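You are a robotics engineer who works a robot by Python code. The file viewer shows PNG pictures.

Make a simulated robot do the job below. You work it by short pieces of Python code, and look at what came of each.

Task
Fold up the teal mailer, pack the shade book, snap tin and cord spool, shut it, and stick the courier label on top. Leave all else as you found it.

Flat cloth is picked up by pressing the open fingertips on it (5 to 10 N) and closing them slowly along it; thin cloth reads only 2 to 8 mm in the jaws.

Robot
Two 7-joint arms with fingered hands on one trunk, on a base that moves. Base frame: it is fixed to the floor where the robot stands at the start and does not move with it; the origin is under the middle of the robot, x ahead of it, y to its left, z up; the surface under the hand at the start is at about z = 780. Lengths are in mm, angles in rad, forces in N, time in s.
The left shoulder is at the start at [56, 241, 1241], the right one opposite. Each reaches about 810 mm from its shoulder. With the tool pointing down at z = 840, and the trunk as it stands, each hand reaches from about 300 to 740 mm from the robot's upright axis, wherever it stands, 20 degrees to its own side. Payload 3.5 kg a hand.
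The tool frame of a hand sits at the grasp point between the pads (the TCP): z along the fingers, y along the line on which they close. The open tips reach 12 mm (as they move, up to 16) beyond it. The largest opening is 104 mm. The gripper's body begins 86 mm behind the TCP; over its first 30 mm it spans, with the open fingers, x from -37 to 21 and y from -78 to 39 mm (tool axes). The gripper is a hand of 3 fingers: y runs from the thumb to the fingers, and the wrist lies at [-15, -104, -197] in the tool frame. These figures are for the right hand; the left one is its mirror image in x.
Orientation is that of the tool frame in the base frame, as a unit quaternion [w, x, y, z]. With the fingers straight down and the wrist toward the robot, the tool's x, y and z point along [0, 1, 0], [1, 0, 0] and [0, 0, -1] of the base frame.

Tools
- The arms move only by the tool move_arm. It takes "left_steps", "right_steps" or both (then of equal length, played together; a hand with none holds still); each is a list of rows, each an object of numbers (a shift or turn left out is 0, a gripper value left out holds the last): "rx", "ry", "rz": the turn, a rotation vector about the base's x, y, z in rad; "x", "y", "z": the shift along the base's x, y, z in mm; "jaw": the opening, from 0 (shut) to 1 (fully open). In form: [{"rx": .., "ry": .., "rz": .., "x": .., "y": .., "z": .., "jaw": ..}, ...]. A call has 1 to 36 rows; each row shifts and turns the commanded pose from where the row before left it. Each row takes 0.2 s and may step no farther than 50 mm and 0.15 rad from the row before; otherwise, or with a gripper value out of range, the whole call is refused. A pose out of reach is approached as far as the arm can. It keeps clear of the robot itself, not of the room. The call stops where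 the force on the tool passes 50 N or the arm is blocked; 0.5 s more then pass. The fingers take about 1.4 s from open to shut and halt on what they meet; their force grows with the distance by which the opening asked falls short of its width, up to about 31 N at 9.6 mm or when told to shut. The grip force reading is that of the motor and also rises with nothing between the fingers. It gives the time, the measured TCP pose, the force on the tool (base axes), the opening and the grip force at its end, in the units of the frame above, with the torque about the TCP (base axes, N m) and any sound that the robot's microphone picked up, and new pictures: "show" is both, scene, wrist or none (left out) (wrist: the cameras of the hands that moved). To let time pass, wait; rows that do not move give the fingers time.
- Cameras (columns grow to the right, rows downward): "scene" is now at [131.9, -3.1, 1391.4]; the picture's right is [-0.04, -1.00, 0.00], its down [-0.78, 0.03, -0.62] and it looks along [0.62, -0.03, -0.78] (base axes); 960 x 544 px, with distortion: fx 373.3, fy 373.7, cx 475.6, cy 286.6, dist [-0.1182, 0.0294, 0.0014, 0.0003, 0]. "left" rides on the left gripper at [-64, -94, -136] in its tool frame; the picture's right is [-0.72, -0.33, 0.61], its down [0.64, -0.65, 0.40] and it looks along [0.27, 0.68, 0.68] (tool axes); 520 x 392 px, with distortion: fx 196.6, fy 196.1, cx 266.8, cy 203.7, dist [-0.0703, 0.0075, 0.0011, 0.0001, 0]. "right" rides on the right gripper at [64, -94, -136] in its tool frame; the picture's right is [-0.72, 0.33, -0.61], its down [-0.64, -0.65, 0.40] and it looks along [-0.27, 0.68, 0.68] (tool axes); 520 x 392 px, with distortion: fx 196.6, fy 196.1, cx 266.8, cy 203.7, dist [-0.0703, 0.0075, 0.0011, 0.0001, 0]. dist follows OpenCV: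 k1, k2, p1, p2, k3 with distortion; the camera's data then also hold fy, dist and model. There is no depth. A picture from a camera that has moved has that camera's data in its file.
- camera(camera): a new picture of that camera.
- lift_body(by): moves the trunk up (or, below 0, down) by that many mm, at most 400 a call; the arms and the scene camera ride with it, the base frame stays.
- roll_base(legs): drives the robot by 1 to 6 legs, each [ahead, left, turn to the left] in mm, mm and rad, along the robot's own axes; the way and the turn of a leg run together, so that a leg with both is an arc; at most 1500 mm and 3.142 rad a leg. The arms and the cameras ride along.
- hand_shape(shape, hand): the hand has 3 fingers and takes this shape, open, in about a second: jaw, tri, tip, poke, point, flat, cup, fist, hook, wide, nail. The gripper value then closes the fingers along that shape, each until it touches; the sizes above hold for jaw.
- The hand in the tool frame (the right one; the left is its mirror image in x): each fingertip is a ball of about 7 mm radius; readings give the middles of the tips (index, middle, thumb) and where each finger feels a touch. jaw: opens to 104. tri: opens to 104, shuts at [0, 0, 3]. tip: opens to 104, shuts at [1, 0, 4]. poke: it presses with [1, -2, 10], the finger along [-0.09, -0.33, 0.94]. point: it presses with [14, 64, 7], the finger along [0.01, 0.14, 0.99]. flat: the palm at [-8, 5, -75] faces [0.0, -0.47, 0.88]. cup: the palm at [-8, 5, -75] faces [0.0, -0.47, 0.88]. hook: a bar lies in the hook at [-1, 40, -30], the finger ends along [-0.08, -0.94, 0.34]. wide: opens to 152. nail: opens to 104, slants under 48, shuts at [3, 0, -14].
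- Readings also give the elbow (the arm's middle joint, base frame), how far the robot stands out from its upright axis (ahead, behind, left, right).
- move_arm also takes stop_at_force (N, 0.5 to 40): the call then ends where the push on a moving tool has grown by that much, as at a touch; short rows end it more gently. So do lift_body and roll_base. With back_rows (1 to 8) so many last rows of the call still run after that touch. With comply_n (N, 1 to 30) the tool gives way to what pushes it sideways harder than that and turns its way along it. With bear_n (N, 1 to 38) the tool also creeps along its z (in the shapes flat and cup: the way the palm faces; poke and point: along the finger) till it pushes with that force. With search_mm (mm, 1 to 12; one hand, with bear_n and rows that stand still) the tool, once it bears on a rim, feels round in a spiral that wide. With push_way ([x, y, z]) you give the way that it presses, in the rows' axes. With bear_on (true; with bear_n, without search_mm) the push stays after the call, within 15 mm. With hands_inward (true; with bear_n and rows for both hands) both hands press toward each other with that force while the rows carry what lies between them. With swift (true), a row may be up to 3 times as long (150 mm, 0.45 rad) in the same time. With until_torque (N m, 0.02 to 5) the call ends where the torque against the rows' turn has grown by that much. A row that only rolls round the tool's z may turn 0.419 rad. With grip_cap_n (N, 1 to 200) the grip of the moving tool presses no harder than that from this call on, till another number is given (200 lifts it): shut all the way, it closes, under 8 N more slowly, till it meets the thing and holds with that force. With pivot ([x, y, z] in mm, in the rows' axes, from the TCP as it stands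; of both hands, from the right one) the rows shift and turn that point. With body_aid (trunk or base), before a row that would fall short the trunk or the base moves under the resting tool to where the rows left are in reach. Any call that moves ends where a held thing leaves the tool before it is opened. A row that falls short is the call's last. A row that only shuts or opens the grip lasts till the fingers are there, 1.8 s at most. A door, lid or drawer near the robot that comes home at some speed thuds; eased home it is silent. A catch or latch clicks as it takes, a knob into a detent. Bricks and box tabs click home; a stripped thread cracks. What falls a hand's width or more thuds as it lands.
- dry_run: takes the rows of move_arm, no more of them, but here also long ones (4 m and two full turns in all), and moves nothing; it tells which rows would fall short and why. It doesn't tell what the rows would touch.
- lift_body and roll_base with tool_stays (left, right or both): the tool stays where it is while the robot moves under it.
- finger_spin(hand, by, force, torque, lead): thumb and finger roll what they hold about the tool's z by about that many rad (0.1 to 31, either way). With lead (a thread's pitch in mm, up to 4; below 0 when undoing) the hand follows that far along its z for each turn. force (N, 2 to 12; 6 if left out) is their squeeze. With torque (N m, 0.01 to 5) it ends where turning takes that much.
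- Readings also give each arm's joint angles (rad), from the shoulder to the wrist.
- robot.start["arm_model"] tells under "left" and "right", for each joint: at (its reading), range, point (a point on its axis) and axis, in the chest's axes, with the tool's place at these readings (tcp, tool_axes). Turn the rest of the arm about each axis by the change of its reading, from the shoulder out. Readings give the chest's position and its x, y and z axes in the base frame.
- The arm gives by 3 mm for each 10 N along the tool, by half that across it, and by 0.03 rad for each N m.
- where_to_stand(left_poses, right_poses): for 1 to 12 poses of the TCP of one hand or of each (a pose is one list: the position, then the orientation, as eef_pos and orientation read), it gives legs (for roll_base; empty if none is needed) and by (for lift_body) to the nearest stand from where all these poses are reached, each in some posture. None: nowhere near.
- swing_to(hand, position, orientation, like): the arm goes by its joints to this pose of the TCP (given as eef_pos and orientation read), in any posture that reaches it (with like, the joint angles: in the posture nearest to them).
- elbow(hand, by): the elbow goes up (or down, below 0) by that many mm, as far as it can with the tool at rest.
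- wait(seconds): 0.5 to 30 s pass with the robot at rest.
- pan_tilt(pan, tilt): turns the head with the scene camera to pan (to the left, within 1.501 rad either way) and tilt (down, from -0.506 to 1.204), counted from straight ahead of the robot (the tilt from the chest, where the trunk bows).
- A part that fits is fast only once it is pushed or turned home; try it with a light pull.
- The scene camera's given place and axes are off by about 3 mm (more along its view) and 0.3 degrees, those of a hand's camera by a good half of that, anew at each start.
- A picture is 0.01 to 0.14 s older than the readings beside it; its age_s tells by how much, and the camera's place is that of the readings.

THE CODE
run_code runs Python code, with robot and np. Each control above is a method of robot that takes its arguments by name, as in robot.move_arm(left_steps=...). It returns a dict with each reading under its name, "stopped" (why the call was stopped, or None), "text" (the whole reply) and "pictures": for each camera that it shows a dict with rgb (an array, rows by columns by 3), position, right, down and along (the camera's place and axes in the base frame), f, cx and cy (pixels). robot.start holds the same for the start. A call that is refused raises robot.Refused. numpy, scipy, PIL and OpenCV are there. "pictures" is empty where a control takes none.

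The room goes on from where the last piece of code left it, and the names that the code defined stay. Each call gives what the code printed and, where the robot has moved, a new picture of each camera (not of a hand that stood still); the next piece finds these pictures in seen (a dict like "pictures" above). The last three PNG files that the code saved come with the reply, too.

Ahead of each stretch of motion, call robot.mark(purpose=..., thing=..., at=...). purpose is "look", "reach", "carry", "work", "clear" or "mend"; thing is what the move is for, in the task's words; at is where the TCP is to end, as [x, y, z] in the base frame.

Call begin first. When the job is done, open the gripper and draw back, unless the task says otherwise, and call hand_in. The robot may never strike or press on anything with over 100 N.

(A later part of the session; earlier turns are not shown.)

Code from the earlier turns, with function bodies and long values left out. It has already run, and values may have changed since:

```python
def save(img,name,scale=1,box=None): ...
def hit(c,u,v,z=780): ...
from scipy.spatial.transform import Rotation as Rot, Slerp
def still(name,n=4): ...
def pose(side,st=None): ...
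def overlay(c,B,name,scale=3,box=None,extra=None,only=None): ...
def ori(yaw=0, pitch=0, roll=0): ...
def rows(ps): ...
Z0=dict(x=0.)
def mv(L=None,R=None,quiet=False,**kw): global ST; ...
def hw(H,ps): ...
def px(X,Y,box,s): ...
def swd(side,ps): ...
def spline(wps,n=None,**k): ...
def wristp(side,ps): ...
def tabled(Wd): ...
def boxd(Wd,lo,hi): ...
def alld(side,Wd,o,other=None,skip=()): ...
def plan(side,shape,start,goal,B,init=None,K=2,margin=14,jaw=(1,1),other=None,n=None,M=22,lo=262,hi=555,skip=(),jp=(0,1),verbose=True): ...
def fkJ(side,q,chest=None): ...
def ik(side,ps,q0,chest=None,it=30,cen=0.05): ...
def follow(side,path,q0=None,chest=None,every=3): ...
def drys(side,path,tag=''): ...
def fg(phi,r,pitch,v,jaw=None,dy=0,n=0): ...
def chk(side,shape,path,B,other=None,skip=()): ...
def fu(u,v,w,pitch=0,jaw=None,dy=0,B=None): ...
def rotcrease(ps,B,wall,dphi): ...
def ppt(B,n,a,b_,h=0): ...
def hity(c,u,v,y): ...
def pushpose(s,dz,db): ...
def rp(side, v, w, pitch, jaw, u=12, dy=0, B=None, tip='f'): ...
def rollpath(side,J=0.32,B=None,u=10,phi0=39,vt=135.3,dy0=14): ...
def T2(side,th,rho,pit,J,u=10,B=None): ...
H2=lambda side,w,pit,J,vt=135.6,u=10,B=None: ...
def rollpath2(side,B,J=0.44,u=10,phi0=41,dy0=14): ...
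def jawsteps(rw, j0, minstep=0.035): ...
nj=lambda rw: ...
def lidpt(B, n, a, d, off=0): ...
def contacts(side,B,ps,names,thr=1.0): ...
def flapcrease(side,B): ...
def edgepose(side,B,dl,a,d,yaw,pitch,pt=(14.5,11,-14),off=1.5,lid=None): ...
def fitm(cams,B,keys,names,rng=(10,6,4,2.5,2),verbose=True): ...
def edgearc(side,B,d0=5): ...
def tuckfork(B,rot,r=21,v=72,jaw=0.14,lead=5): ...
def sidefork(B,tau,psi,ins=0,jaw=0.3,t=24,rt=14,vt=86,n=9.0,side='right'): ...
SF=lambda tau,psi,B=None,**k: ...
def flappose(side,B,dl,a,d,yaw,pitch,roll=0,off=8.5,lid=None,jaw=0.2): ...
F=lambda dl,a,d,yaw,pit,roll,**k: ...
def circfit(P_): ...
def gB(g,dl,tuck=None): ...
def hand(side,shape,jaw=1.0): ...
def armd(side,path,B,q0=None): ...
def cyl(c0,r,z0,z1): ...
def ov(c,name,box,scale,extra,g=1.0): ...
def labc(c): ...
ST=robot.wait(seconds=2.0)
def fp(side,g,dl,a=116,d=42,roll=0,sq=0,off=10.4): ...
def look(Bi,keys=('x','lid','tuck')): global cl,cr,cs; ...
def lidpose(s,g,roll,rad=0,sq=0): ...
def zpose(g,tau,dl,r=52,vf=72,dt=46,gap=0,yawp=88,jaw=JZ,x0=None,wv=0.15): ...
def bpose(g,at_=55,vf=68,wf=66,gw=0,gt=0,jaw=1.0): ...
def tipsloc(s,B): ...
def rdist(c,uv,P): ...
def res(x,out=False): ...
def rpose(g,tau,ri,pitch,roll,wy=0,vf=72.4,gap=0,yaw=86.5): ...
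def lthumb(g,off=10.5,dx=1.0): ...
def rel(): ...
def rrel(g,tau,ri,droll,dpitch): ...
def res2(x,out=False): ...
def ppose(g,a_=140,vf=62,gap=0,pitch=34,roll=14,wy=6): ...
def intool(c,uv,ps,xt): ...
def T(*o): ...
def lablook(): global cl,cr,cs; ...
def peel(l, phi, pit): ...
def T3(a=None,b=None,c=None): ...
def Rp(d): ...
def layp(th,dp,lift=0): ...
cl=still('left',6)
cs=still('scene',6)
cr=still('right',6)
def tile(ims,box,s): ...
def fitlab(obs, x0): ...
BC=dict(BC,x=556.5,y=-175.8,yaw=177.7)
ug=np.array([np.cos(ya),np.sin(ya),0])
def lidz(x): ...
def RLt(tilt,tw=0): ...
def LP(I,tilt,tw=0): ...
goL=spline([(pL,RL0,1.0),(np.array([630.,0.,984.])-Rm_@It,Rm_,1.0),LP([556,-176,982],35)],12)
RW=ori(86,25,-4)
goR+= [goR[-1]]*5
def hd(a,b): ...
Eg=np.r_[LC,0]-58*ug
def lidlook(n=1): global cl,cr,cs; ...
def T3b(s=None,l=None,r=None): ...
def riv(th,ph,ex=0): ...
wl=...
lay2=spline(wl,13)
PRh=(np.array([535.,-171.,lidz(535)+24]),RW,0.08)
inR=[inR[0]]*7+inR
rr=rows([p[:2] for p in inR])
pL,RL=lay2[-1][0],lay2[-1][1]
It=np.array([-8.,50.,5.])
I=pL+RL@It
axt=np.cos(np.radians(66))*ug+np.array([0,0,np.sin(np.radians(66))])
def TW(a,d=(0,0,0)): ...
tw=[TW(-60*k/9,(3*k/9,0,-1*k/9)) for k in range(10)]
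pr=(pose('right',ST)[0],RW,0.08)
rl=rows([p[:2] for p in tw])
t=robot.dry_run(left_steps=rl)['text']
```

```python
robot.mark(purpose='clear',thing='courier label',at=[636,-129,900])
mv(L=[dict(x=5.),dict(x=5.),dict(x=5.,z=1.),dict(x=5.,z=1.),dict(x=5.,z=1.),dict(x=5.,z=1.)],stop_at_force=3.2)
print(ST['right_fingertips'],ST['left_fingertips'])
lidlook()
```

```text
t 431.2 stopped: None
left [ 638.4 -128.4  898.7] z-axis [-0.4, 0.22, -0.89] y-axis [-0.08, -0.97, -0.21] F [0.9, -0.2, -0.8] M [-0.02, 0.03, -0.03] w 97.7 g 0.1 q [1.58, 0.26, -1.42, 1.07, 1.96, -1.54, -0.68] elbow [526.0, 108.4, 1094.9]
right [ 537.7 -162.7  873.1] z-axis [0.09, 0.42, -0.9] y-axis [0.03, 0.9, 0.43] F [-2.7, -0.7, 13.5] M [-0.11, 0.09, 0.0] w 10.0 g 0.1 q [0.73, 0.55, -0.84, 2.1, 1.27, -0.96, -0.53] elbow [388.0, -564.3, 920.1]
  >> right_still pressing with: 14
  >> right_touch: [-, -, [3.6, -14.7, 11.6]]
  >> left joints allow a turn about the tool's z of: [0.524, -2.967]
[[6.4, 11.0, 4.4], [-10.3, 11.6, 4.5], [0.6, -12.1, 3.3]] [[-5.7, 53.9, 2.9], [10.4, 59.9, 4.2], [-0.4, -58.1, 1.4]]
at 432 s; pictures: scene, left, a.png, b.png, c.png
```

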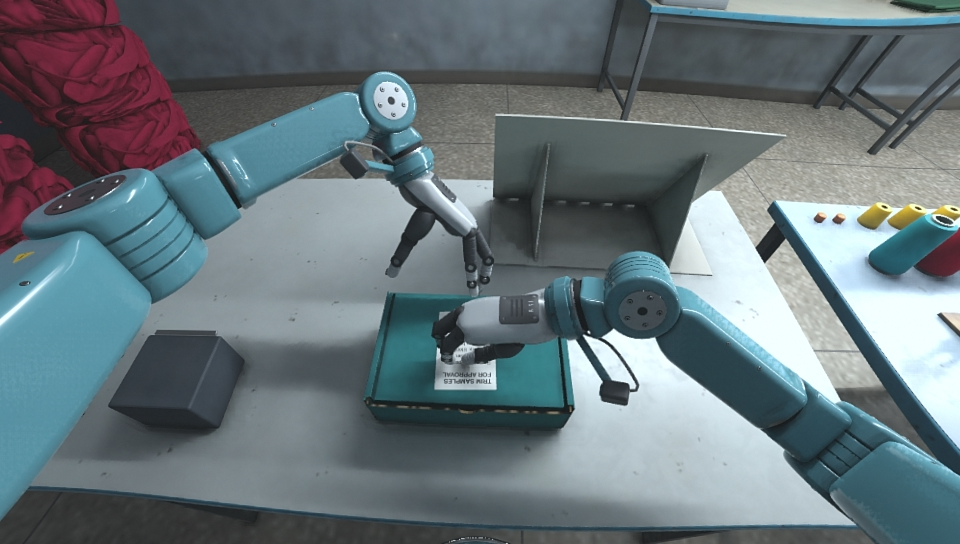

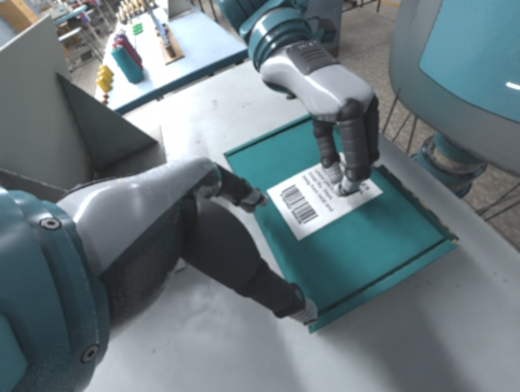

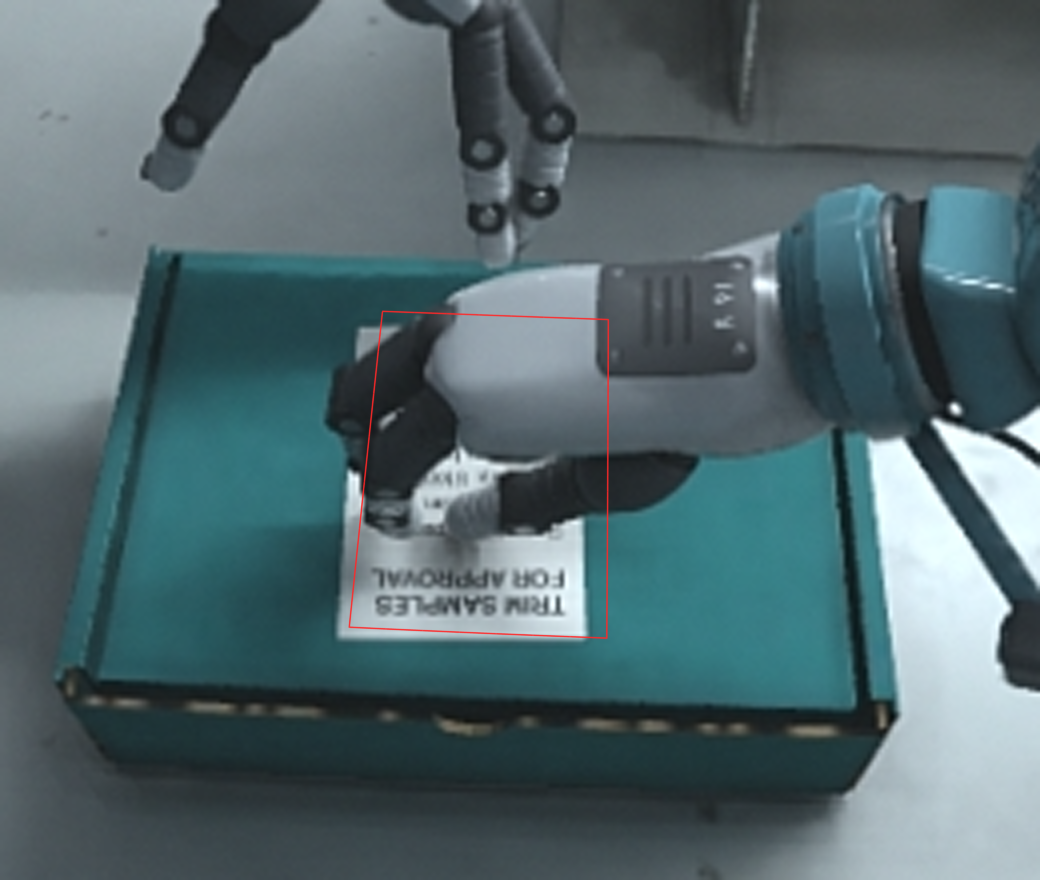

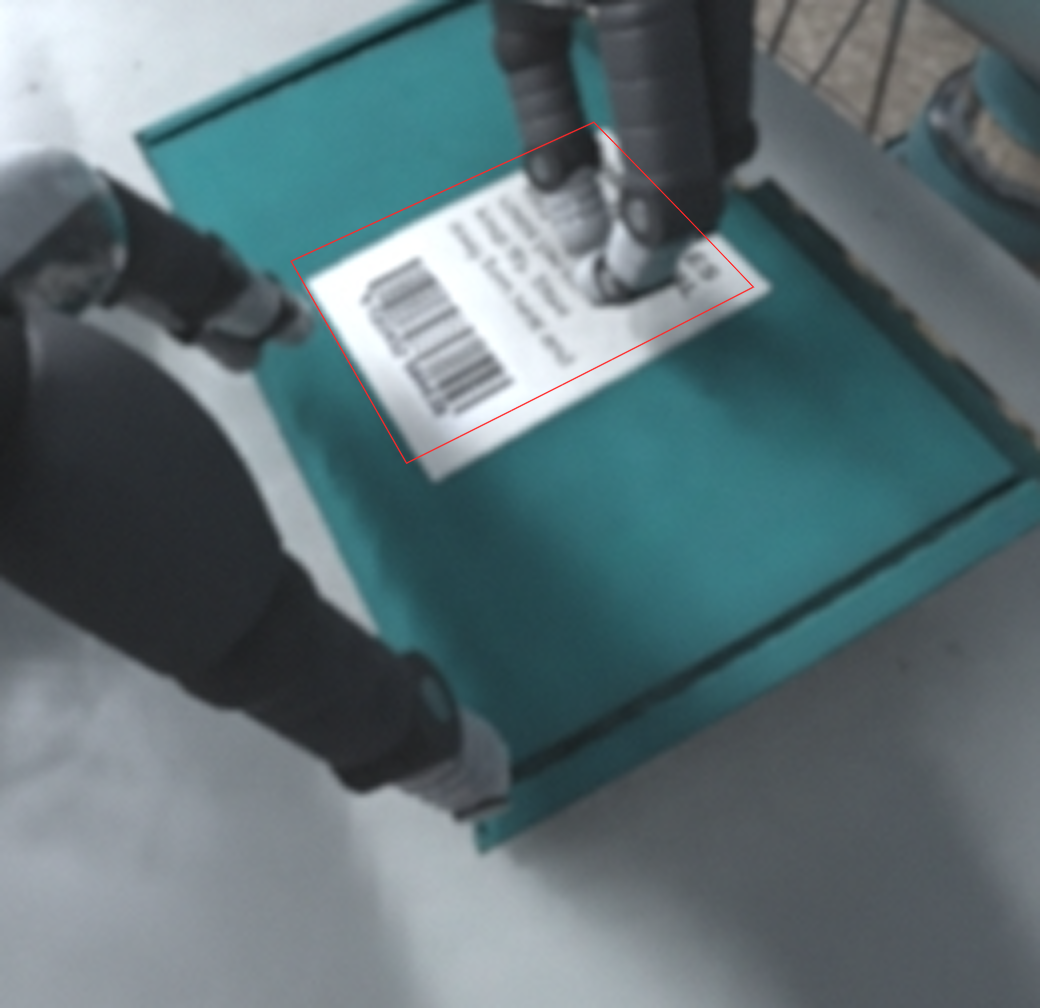

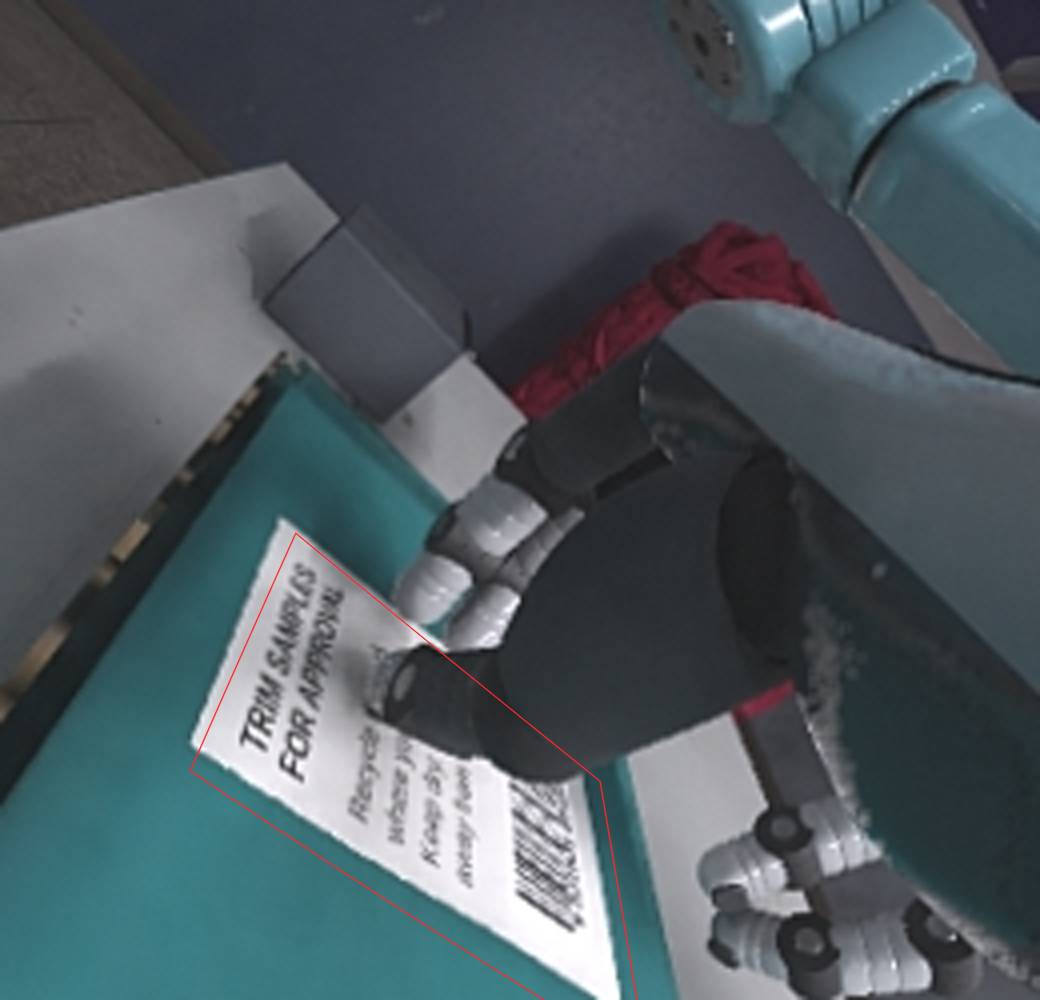

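```python
def onlid(c,uv):
    p=hit(c,*uv,858)
    for _ in range(3): p=hit(c,*uv,lidz(p[0])+0.7)
    return p
bS=(350,230,610,450); bL=(190,120,450,372); bR=(150,80,410,330)
cor=dict(nL=onlid(cs,px(337,638,bS,4)),nR=onlid(cs,px(588,638,bS,4)),fL=onlid(cs,px(357,327,bS,4)),
         nL2=onlid(cl,px(771,288,bL,4)),fL2=onlid(cl,px(438,483,bL,4)),fR2=onlid(cl,px(306,281,bL,4)),nL3=onlid(cr,px(283,517,bR,4)),nR3=onlid(cr,px(191,743,bR,4)))
for k,v in cor.items(): print(k,v)
pm,Rm=pose('right',ST); print('contact',pm+Rm@np.array([3.6,-14.7,11.6]))
pL,RL=tw[-1][0]+[30,0,4],tw[-1][1]
RS=ori(-90,20,0); tipS=np.array([572.,-76.,lidz(572)+7]); pS=tipS-RS@np.array([2,58,3.5])
toS=spline([(pL,RL,1.0),(pL+[-6,35,14],Slerp([0,1],Rot.from_matrix(np.array([RL,RS])))(0.25).as_matrix(),1.0),(pS+[8,-6,26],RS,1.0),(pS+[0,0,6],RS,1.0)])
pr=(pm,RW,0.08)
chk('left','jaw',toS,BC,other=hw(hand('right','jaw',0.08),pr)); armd('left',toS,BC); follow('left',toS); print(pS,len(toS))
print(robot.dry_run(left_steps=rows([p[:2] for p in toS]))['text'][:400])
```

```text
nL [ 499.  -130.6  856.4]
nR [ 499.4 -207.6  856.4]
fL [ 611.7 -130.3  861. ]
nL2 [ 499.5 -130.7  856.4]
fL2 [ 614.5 -129.1  861.2]
fR2 [ 615.1 -207.6  861.2]
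nL3 [ 498.1 -132.8  856.4]
nR3 [ 498.  -209.1  856.4]
contact [ 534.7 -170.9  856.1]
lid:12/525 lid:20/514 lid:32/492 hand:37/471 hand:30/450 hand:24/430 hand:21/413 hand:22/398 lid:21/389 lid:6/390
arm [105, 126, 165, 164, 155, 146, 140, 132, 116, 101]
0 [1.58, 0.27, -1.42, 1.1, 1.96, -1.54, -0.67] err 0 elbow [ 524.  112. 1092.]
3 [1.51, 0.59, -1.32, 1.46, 1.97, -1.37, -0.71] err 0 elbow [ 490.  202. 1082.]
6 [1.28, 0.9, -1.18, 1.77, 2.0, -1.11, -0.9] err 0 elbow [ 420.  278. 1055.]
9 [1.01, 1.07, -1.09, 1.87, 2.09, -0.92, -1.19] err 0 elbow [ 362.  311. 1037.]
[570.  -20.3 849.2] 10
every row is in reach
left fingertips at the last pose, as now bent (base frame): [[568.0, -73.0, 870.0], [585.0, -77.0, 872.0], [574.0, 34.0, 834.0]]
at 434 s; pictures: scene
```

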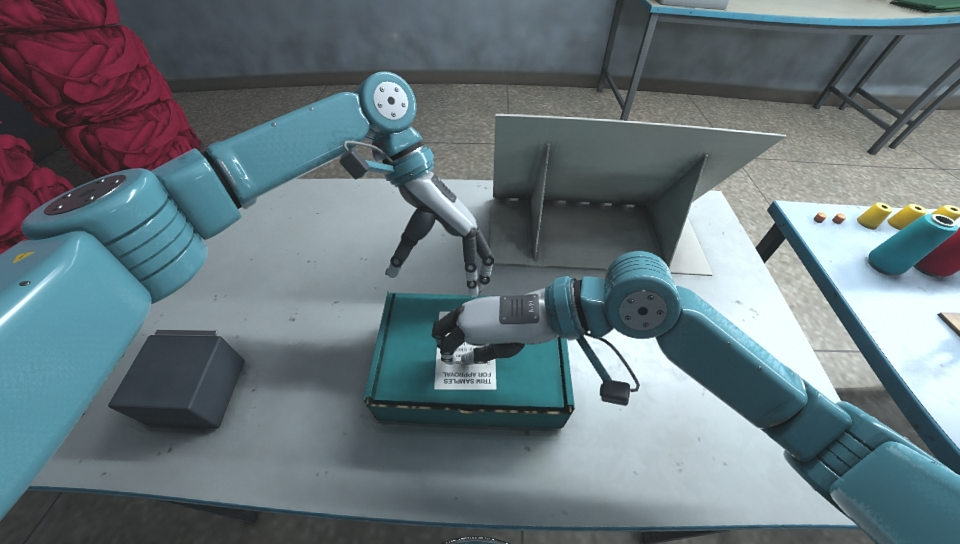

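```python
for nm,uv in dict(outF=(57,680),outB=(149,252),inF=(85,672),inB=(170,256)).items(): print(nm,hit(cs,*px(*uv,bS,4),862))
for nm,uv in dict(outB=(480,852),inB=(470,806),outF=(1038,520),inF=(1035,482)).items(): print(nm,hit(cl,*px(*uv,bL,4),862))
RS=ori(-91,24,0); tipS=np.array([566.,-50.,862+7]); pS=tipS-RS@np.array([2,57,3.5])
cpt=pm+Rm@np.array([3.6,-14.7,11.6])
way=[(534.7,-171),(604,-169),(605,-141),(509,-141),(509,-198),(605,-198)]
for x,y in way:
    pr_=(pm+np.array([x-cpt[0],y-cpt[1],lidz(x)-lidz(cpt[0])]),RW,0.08); print(x,y,hd((pS,RS,1.0),pr_),swd('right',pr_))
print(min(hd((pS,RS,1.0),(pm+np.array([x-cpt[0],-141-cpt[1],1]),RW,0.08)) for x in range(510,606,5)))
toS=spline([(pL,RL,1.0),(pL+[-6,45,14],Slerp([0,1],Rot.from_matrix(np.array([RL,RS])))(0.25).as_matrix(),1.0),(pS+[8,-6,24],RS,1.0),(pS+[0,0,6],RS,1.0)])
chk('left','jaw',toS,BC,other=hw(hand('right','jaw',0.08),pr)); armd('left',toS,BC); follow('left',toS); print(pS,len(toS))
print(robot.dry_run(left_steps=rows([p[:2] for p in toS]))['text'][:400])
```

```text
outF [481.9 -47.8 862. ]
outB [643.6 -52.4 862. ]
inF [484.6 -55.9 862. ]
inB [641.8 -60.3 862. ]
outB [650.8 -51.2 862. ]
inB [648. -60. 862.]
outF [496.5 -45.5 862. ]
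inF [489.5 -52.4 862. ]
534.7 -171 72 338
604 -169 77 400
605 -141 52 408
509 -141 51 325
509 -198 103 310
605 -198 105 396
43
lid:12/525 lid:20/513 lid:33/491 hand:36/471 hand:33/452 hand:32/434 hand:34/418 topM:33/407 topM:23/400 topM:7/401
arm [105, 129, 170, 162, 152, 144, 138, 128, 103, 86]
0 [1.58, 0.27, -1.42, 1.1, 1.96, -1.54, -0.67] err 0 elbow [ 524.  112. 1092.]
3 [1.49, 0.62, -1.3, 1.46, 1.99, -1.38, -0.74] err 0 elbow [ 484.  211. 1080.]
6 [1.24, 0.95, -1.14, 1.74, 2.08, -1.14, -1.0] err 0 elbow [ 407.  288. 1053.]
9 [0.92, 1.12, -1.01, 1.82, 2.23, -0.98, -1.36] err 0 elbow [ 344.  319. 1036.]
[564.9   3.5 849. ] 10
every row is in reach
left fingertips at the last pose, as now bent (base frame): [[562.0, -48.0, 874.0], [579.0, -53.0, 876.0], [570.0, 56.0, 830.0]]
at 437 s; pictures: scene
```

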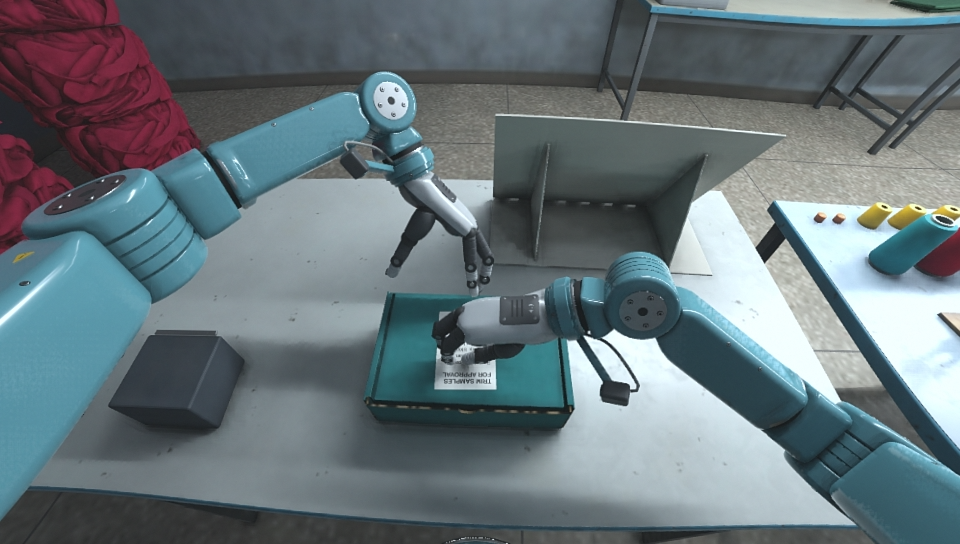

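```python
pS=pS+[0,-5,0]
toS=spline([(pL,RL,1.0),(pL+[-6,45,14],Slerp([0,1],Rot.from_matrix(np.array([RL,RS])))(0.25).as_matrix(),1.0),(pS+[8,-6,24],RS,1.0),(pS+[0,0,6],RS,1.0)])
robot.mark(purpose='reach',thing='teal mailer',at=[float(v) for v in np.round(pS)])
mv(L=rows([p[:2] for p in toS]))
mv(L=[dict(z=-3.),Z0,Z0,Z0],bear_n=6,push_way=[0,0,-1],bear_on=True)
print(ST['right_fingertips'],ST['left_fingertips'])
lidlook()
```

```text
t 439.2 stopped: None
left [568.7  -1.  855.2] z-axis [0.0, -0.4, -0.92] y-axis [-0.02, -0.92, 0.4] F [-0.6, -0.3, -0.8] M [-0.01, -0.01, -0.01] w 97.7 g 0.1 q [0.98, 1.12, -1.07, 1.83, 2.24, -0.96, -1.36] elbow [351.2, 319.7, 1041.6]
right [ 537.6 -163.1  873.4] z-axis [0.09, 0.42, -0.9] y-axis [0.03, 0.9, 0.43] F [-0.6, -0.6, 14.9] M [-0.14, 0.05, 0.01] w 7.9 g 0.0 q [0.73, 0.56, -0.83, 2.11, 1.27, -0.96, -0.53] elbow [385.1, -564.2, 918.9]
  >> right_still pressing with: 14
  >> right_touch: [-, -, [3.9, -14.3, 12.1]]
  >> left joints allow a turn about the tool's z of: [2.443, -0.698]
t 440.6 stopped: None
left [569.3  -2.  844.4] z-axis [-0.0, -0.4, -0.92] y-axis [-0.02, -0.92, 0.4] F [-0.1, 1.0, 3.0] M [-0.13, -0.01, 0.02] w 98.5 g 0.1 q [0.96, 1.1, -1.07, 1.8, 2.24, -0.95, -1.39] elbow [354.1, 314.9, 1033.8]
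right [ 537.5 -163.   872.8] z-axis [0.09, 0.42, -0.9] y-axis [0.03, 0.9, 0.43] F [-0.5, 0.6, 13.3] M [-0.1, 0.04, -0.02] w 10.2 g 0.2 q [0.73, 0.56, -0.83, 2.1, 1.27, -0.96, -0.53] elbow [385.1, -564.2, 918.9]
  >> left_mean force: [0.0, 0.55, 2.31]
  >> left_still pressing with: 6
  >> left_touch: [[-6.9, 56.6, 8.1], [10.8, 57.5, 8.3], -]
  >> right_mean force: [-0.63, 1.24, 13.41]
  >> right_still pressing with: 14
  >> right_touch: [-, -, [3.6, -14.6, 12.2]]
  >> left joints allow a turn about the tool's z of: [2.443, -0.698]
[[6.4, 11.0, 4.4], [-10.3, 11.6, 4.5], [0.0, -10.6, 2.5]] [[-5.8, 59.6, 2.1], [11.9, 60.3, 2.2], [-0.4, -58.1, 1.4]]
at 441 s; pictures: scene, left, a.png, b.png, c.png
```

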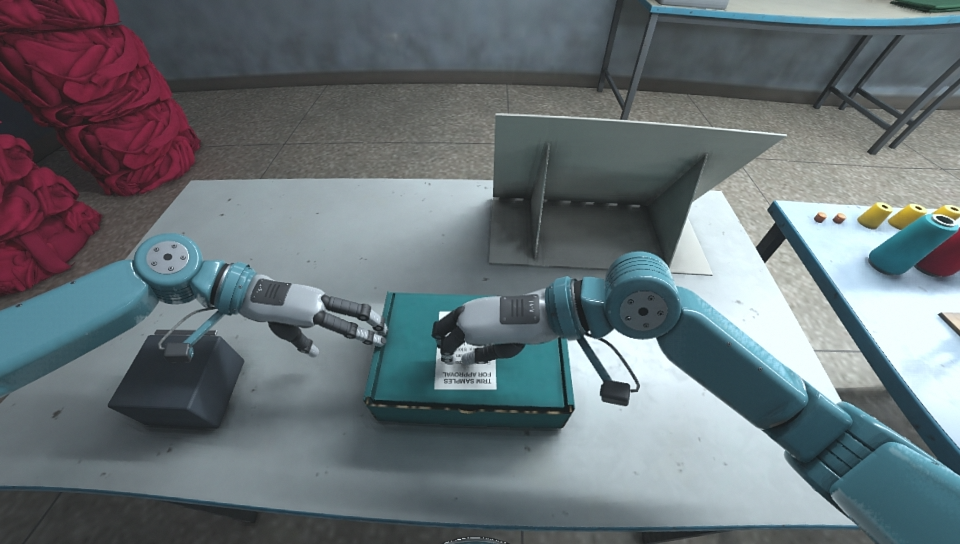

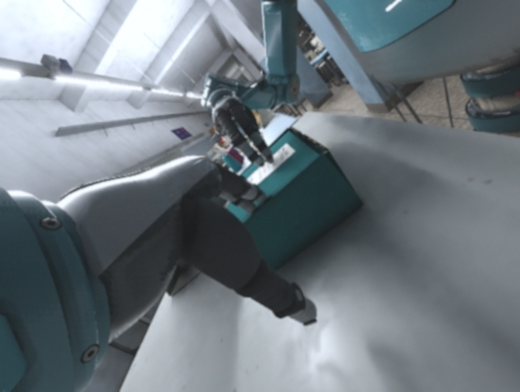

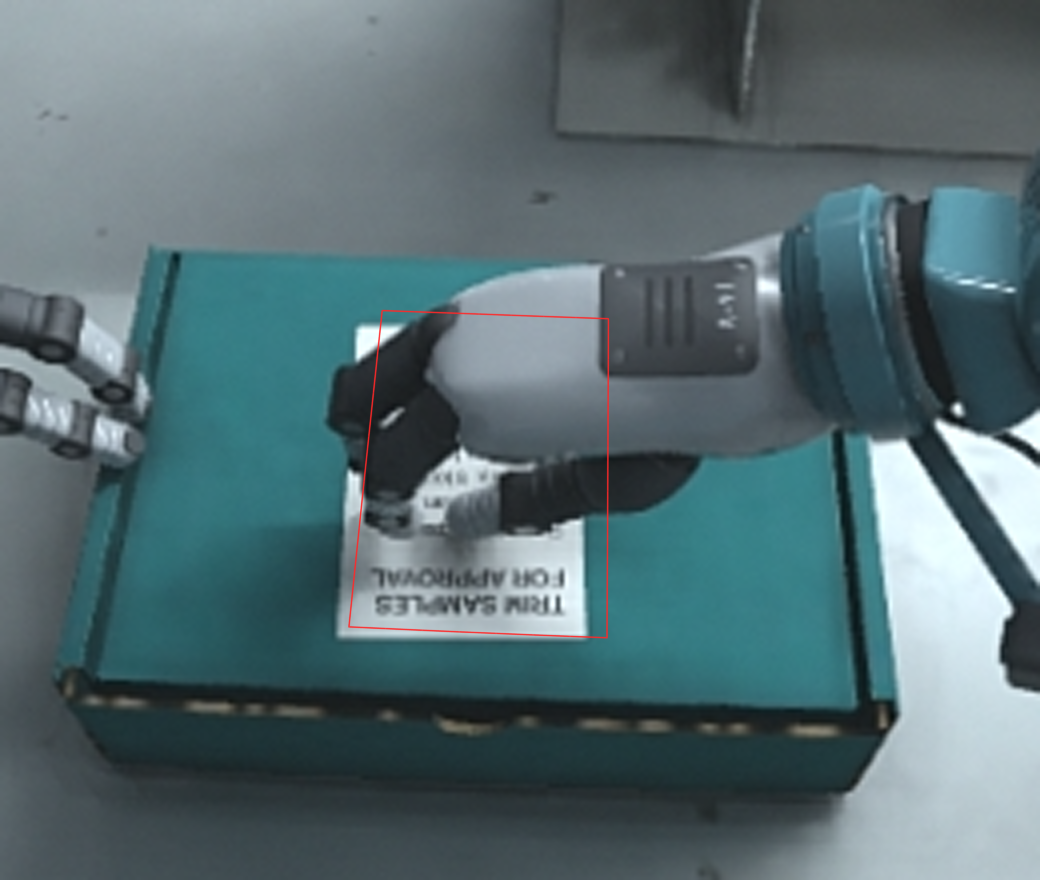

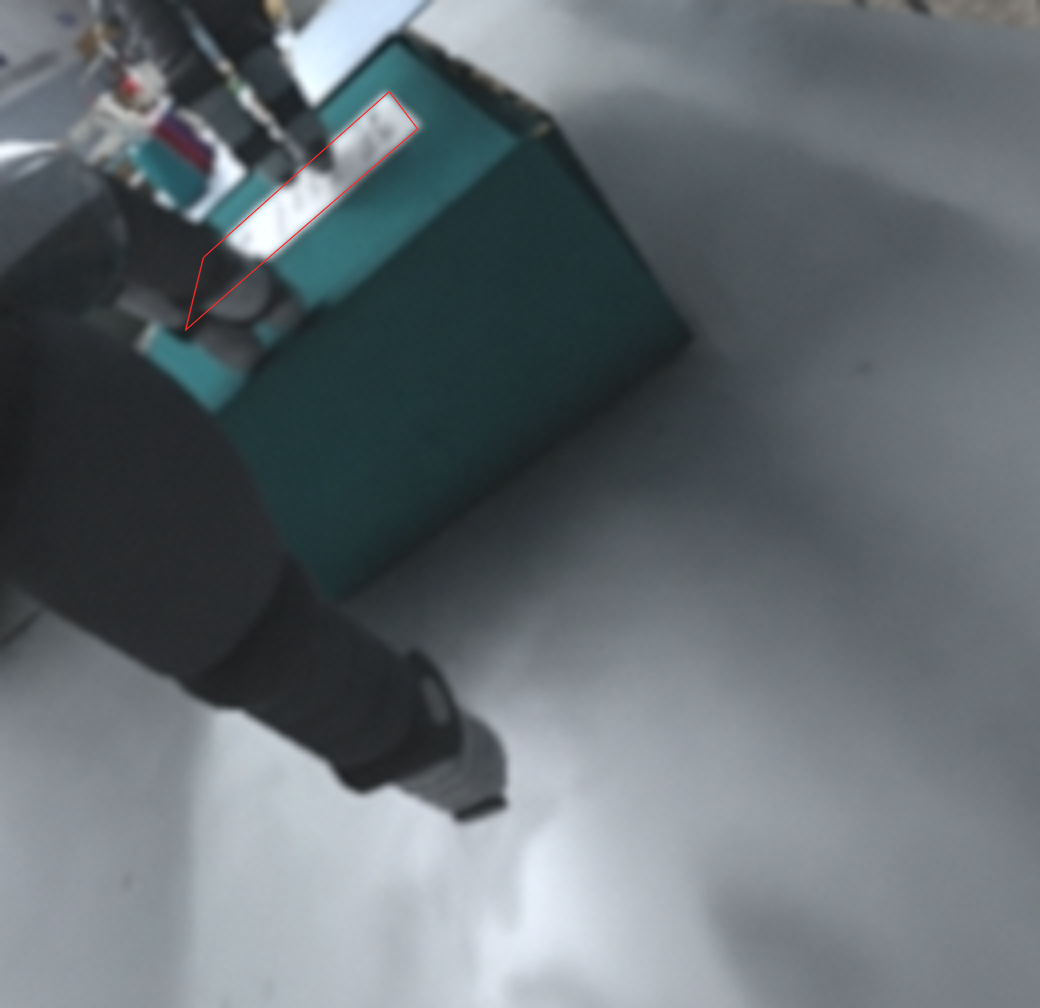

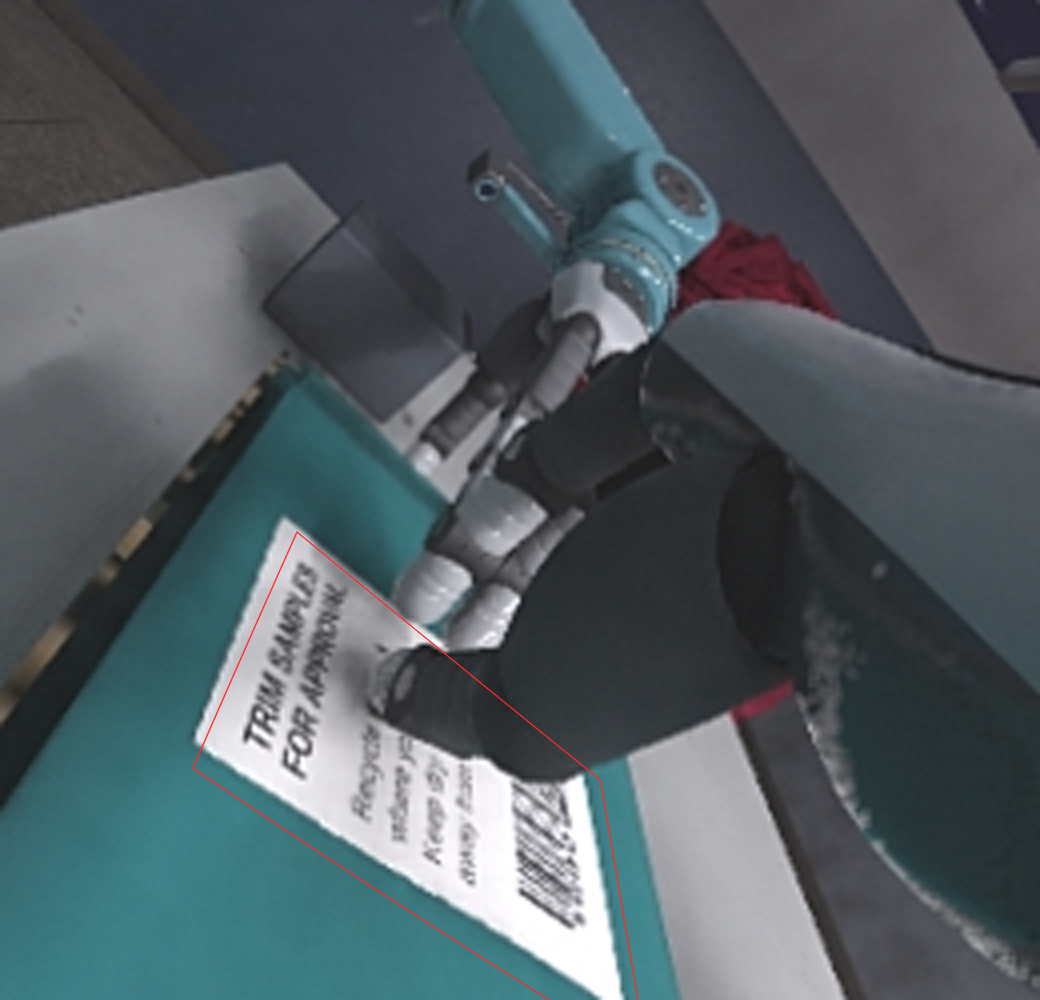

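```python
robot.mark(purpose='work',thing='courier label',at=[560,-162,874])
mv(R=[dict(x=5.,z=0.2),dict(x=8.,z=0.3,y=0.5),dict(x=9.,z=0.4,y=0.5)],bear_n=10,push_way=[0,0,-1],bear_on=True)
cs=still('scene',2); cr=still('right',1)
c0=np.array([556.8,-169.3,0]); tp=np.array([c0+[a,b,0] for a,b in ((-57.8,-39),(57.8,-38.3),(57.8,39.5),(-57.8,38.6))]); tp[:,2]=lidz(tp[:,0])+.7
overlay(cs,None,'a.png',4,(350,230,610,450),extra=[tp]); overlay(cr,None,'c.png',4,(150,80,410,330),extra=[tp])
```

```text
t 441.7 stopped: None
left [569.5  -2.3 844.1] z-axis [0.0, -0.41, -0.91] y-axis [-0.02, -0.91, 0.41] F [-0.1, 1.2, 6.2] M [-0.37, -0.03, 0.01] w 98.6 g 0.0 q [0.95, 1.1, -1.07, 1.8, 2.24, -0.95, -1.4] elbow [351.0, 315.3, 1034.2]
right [ 556.9 -162.3  875. ] z-axis [0.08, 0.42, -0.9] y-axis [0.03, 0.91, 0.42] F [-5.2, 0.5, 11.0] M [-0.08, 0.16, -0.07] w 11.6 g 0.0 q [0.77, 0.53, -0.83, 2.02, 1.32, -0.97, -0.57] elbow [398.2, -557.8, 926.4]
  >> left_still pressing with: 6
  >> left_touch: [[-6.3, 56.8, 8.7], [10.4, 56.7, 8.0], -]
  >> right_still pressing with: 10
  >> right_touch: [-, -, [6.6, -15.8, 12.3]]
  >> right joints allow a turn about the tool's z of: [1.745, -3.142]
at 442 s; pictures: scene, right, a.png, c.png
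```

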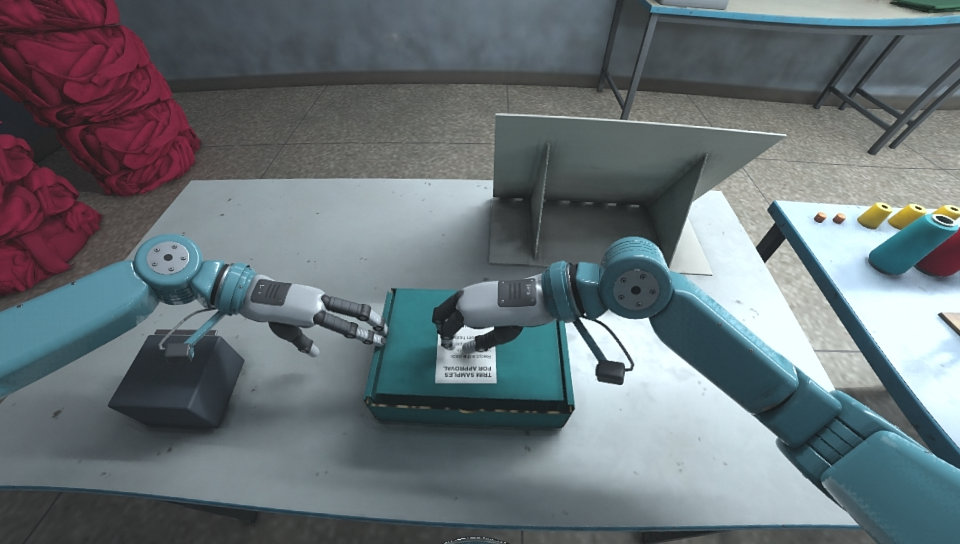

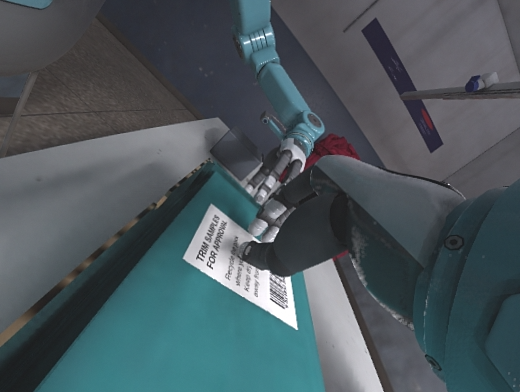

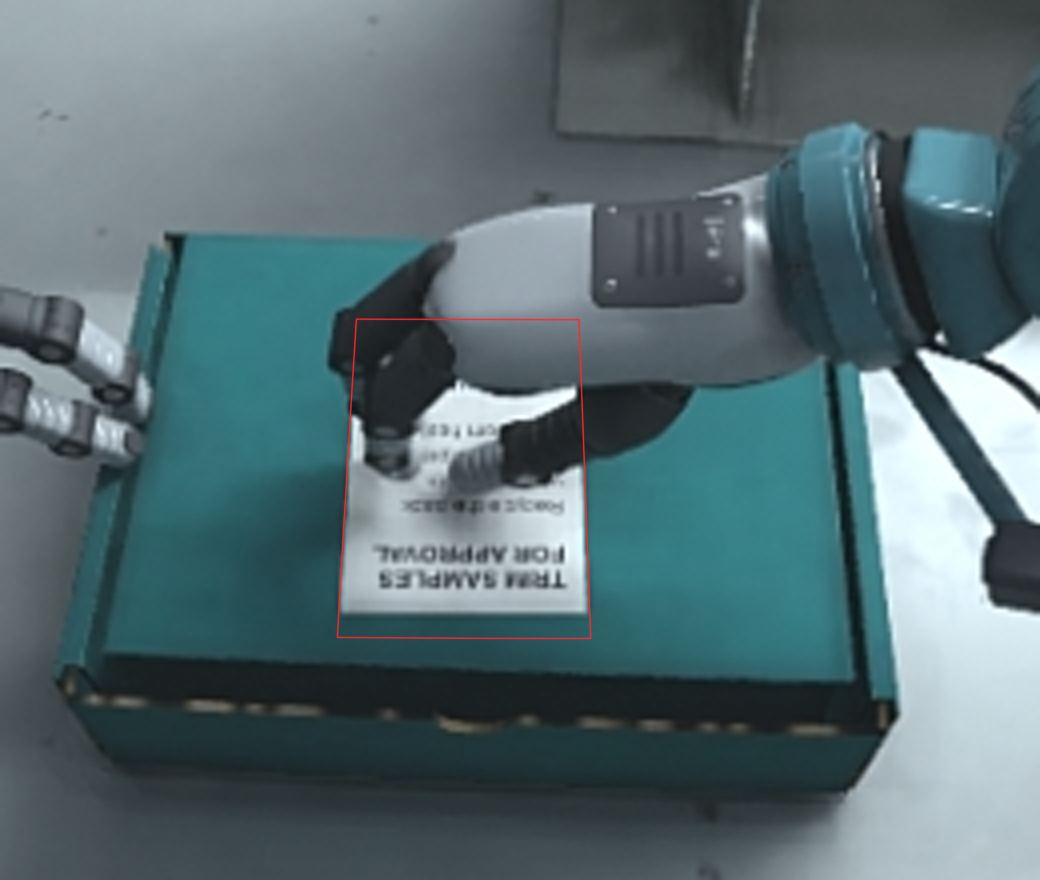

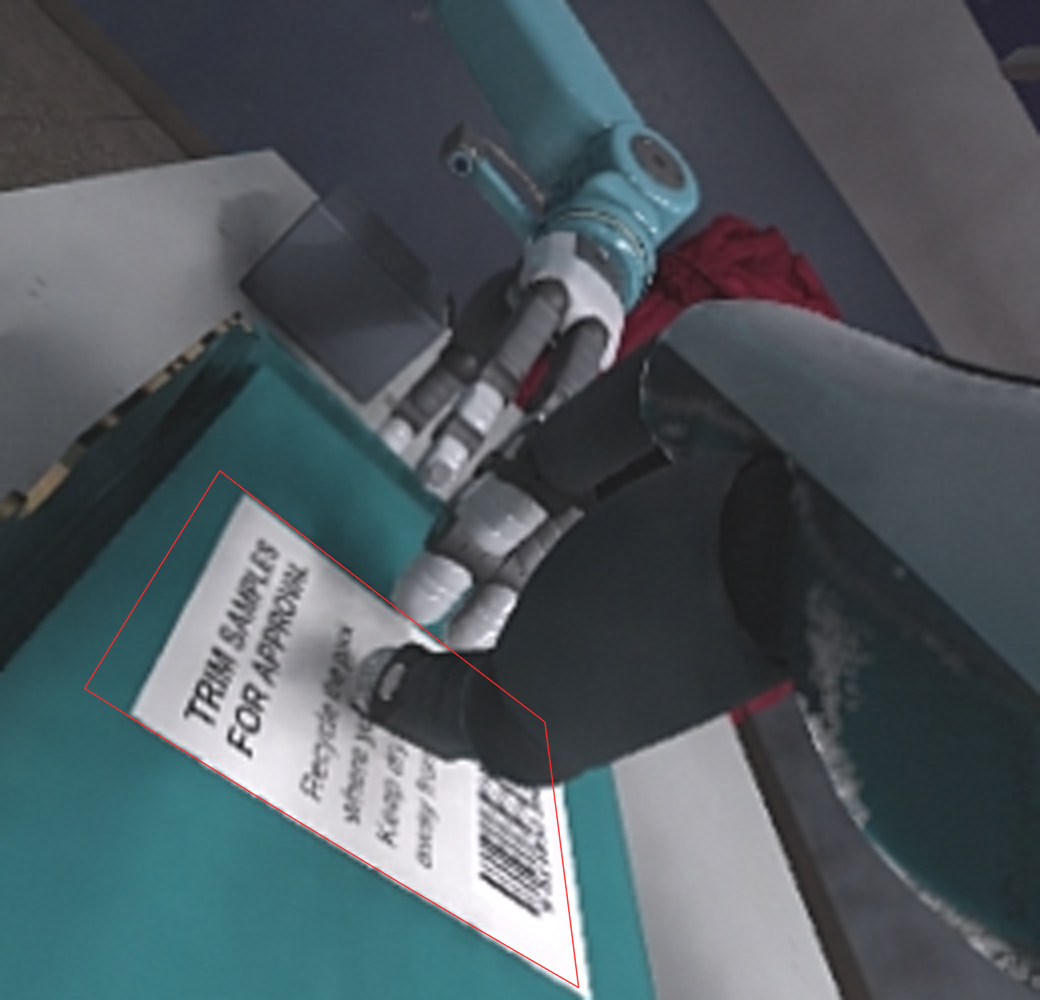

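```python
robot.mark(purpose='mend',thing='teal mailer',at=[546,-162,874])
mv(R=[dict(x=-4.,z=-0.1),dict(x=-5.,z=-0.1),dict(x=-4.,z=-0.1),Z0],bear_n=10,push_way=[0,0,-1],bear_on=True)
def boxlook():
    global cs,cr,cl
    cs=still('scene',2); cr=still('right',1); cl=still('left',1)
    overlay(cs,None,'a.png',4,(350,230,610,450),extra=[tp]); save(cl,'b.png',4,(190,100,450,352)); overlay(cr,None,'c.png',4,(150,80,410,330),extra=[tp])
boxlook()
```

```text
t 443.0 stopped: None
left [568.7  -1.2 845.4] z-axis [0.0, -0.41, -0.91] y-axis [-0.02, -0.91, 0.41] F [0.3, 0.1, 6.0] M [-0.35, -0.01, 0.02] w 97.9 g 0.1 q [0.95, 1.1, -1.07, 1.8, 2.25, -0.95, -1.4] elbow [351.0, 315.3, 1034.2]
right [ 548.1 -163.1  873.4] z-axis [0.09, 0.42, -0.9] y-axis [0.03, 0.9, 0.43] F [3.2, 0.7, 8.9] M [-0.1, -0.05, 0.02] w 9.5 g 0.0 q [0.75, 0.54, -0.83, 2.07, 1.29, -0.96, -0.55] elbow [392.2, -560.6, 921.0]
  >> left_still pressing with: 6
  >> left_touch: [[-5.7, 55.3, 7.9], [11.3, 57.3, 7.9], -]
  >> right_still pressing with: 10
  >> right_touch: [-, -, [-3.1, -16.1, 11.8]]
  >> right joints allow a turn about the tool's z of: [1.745, -3.316]
at 444 s; pictures: scene, right, a.png, b.png, c.png
```

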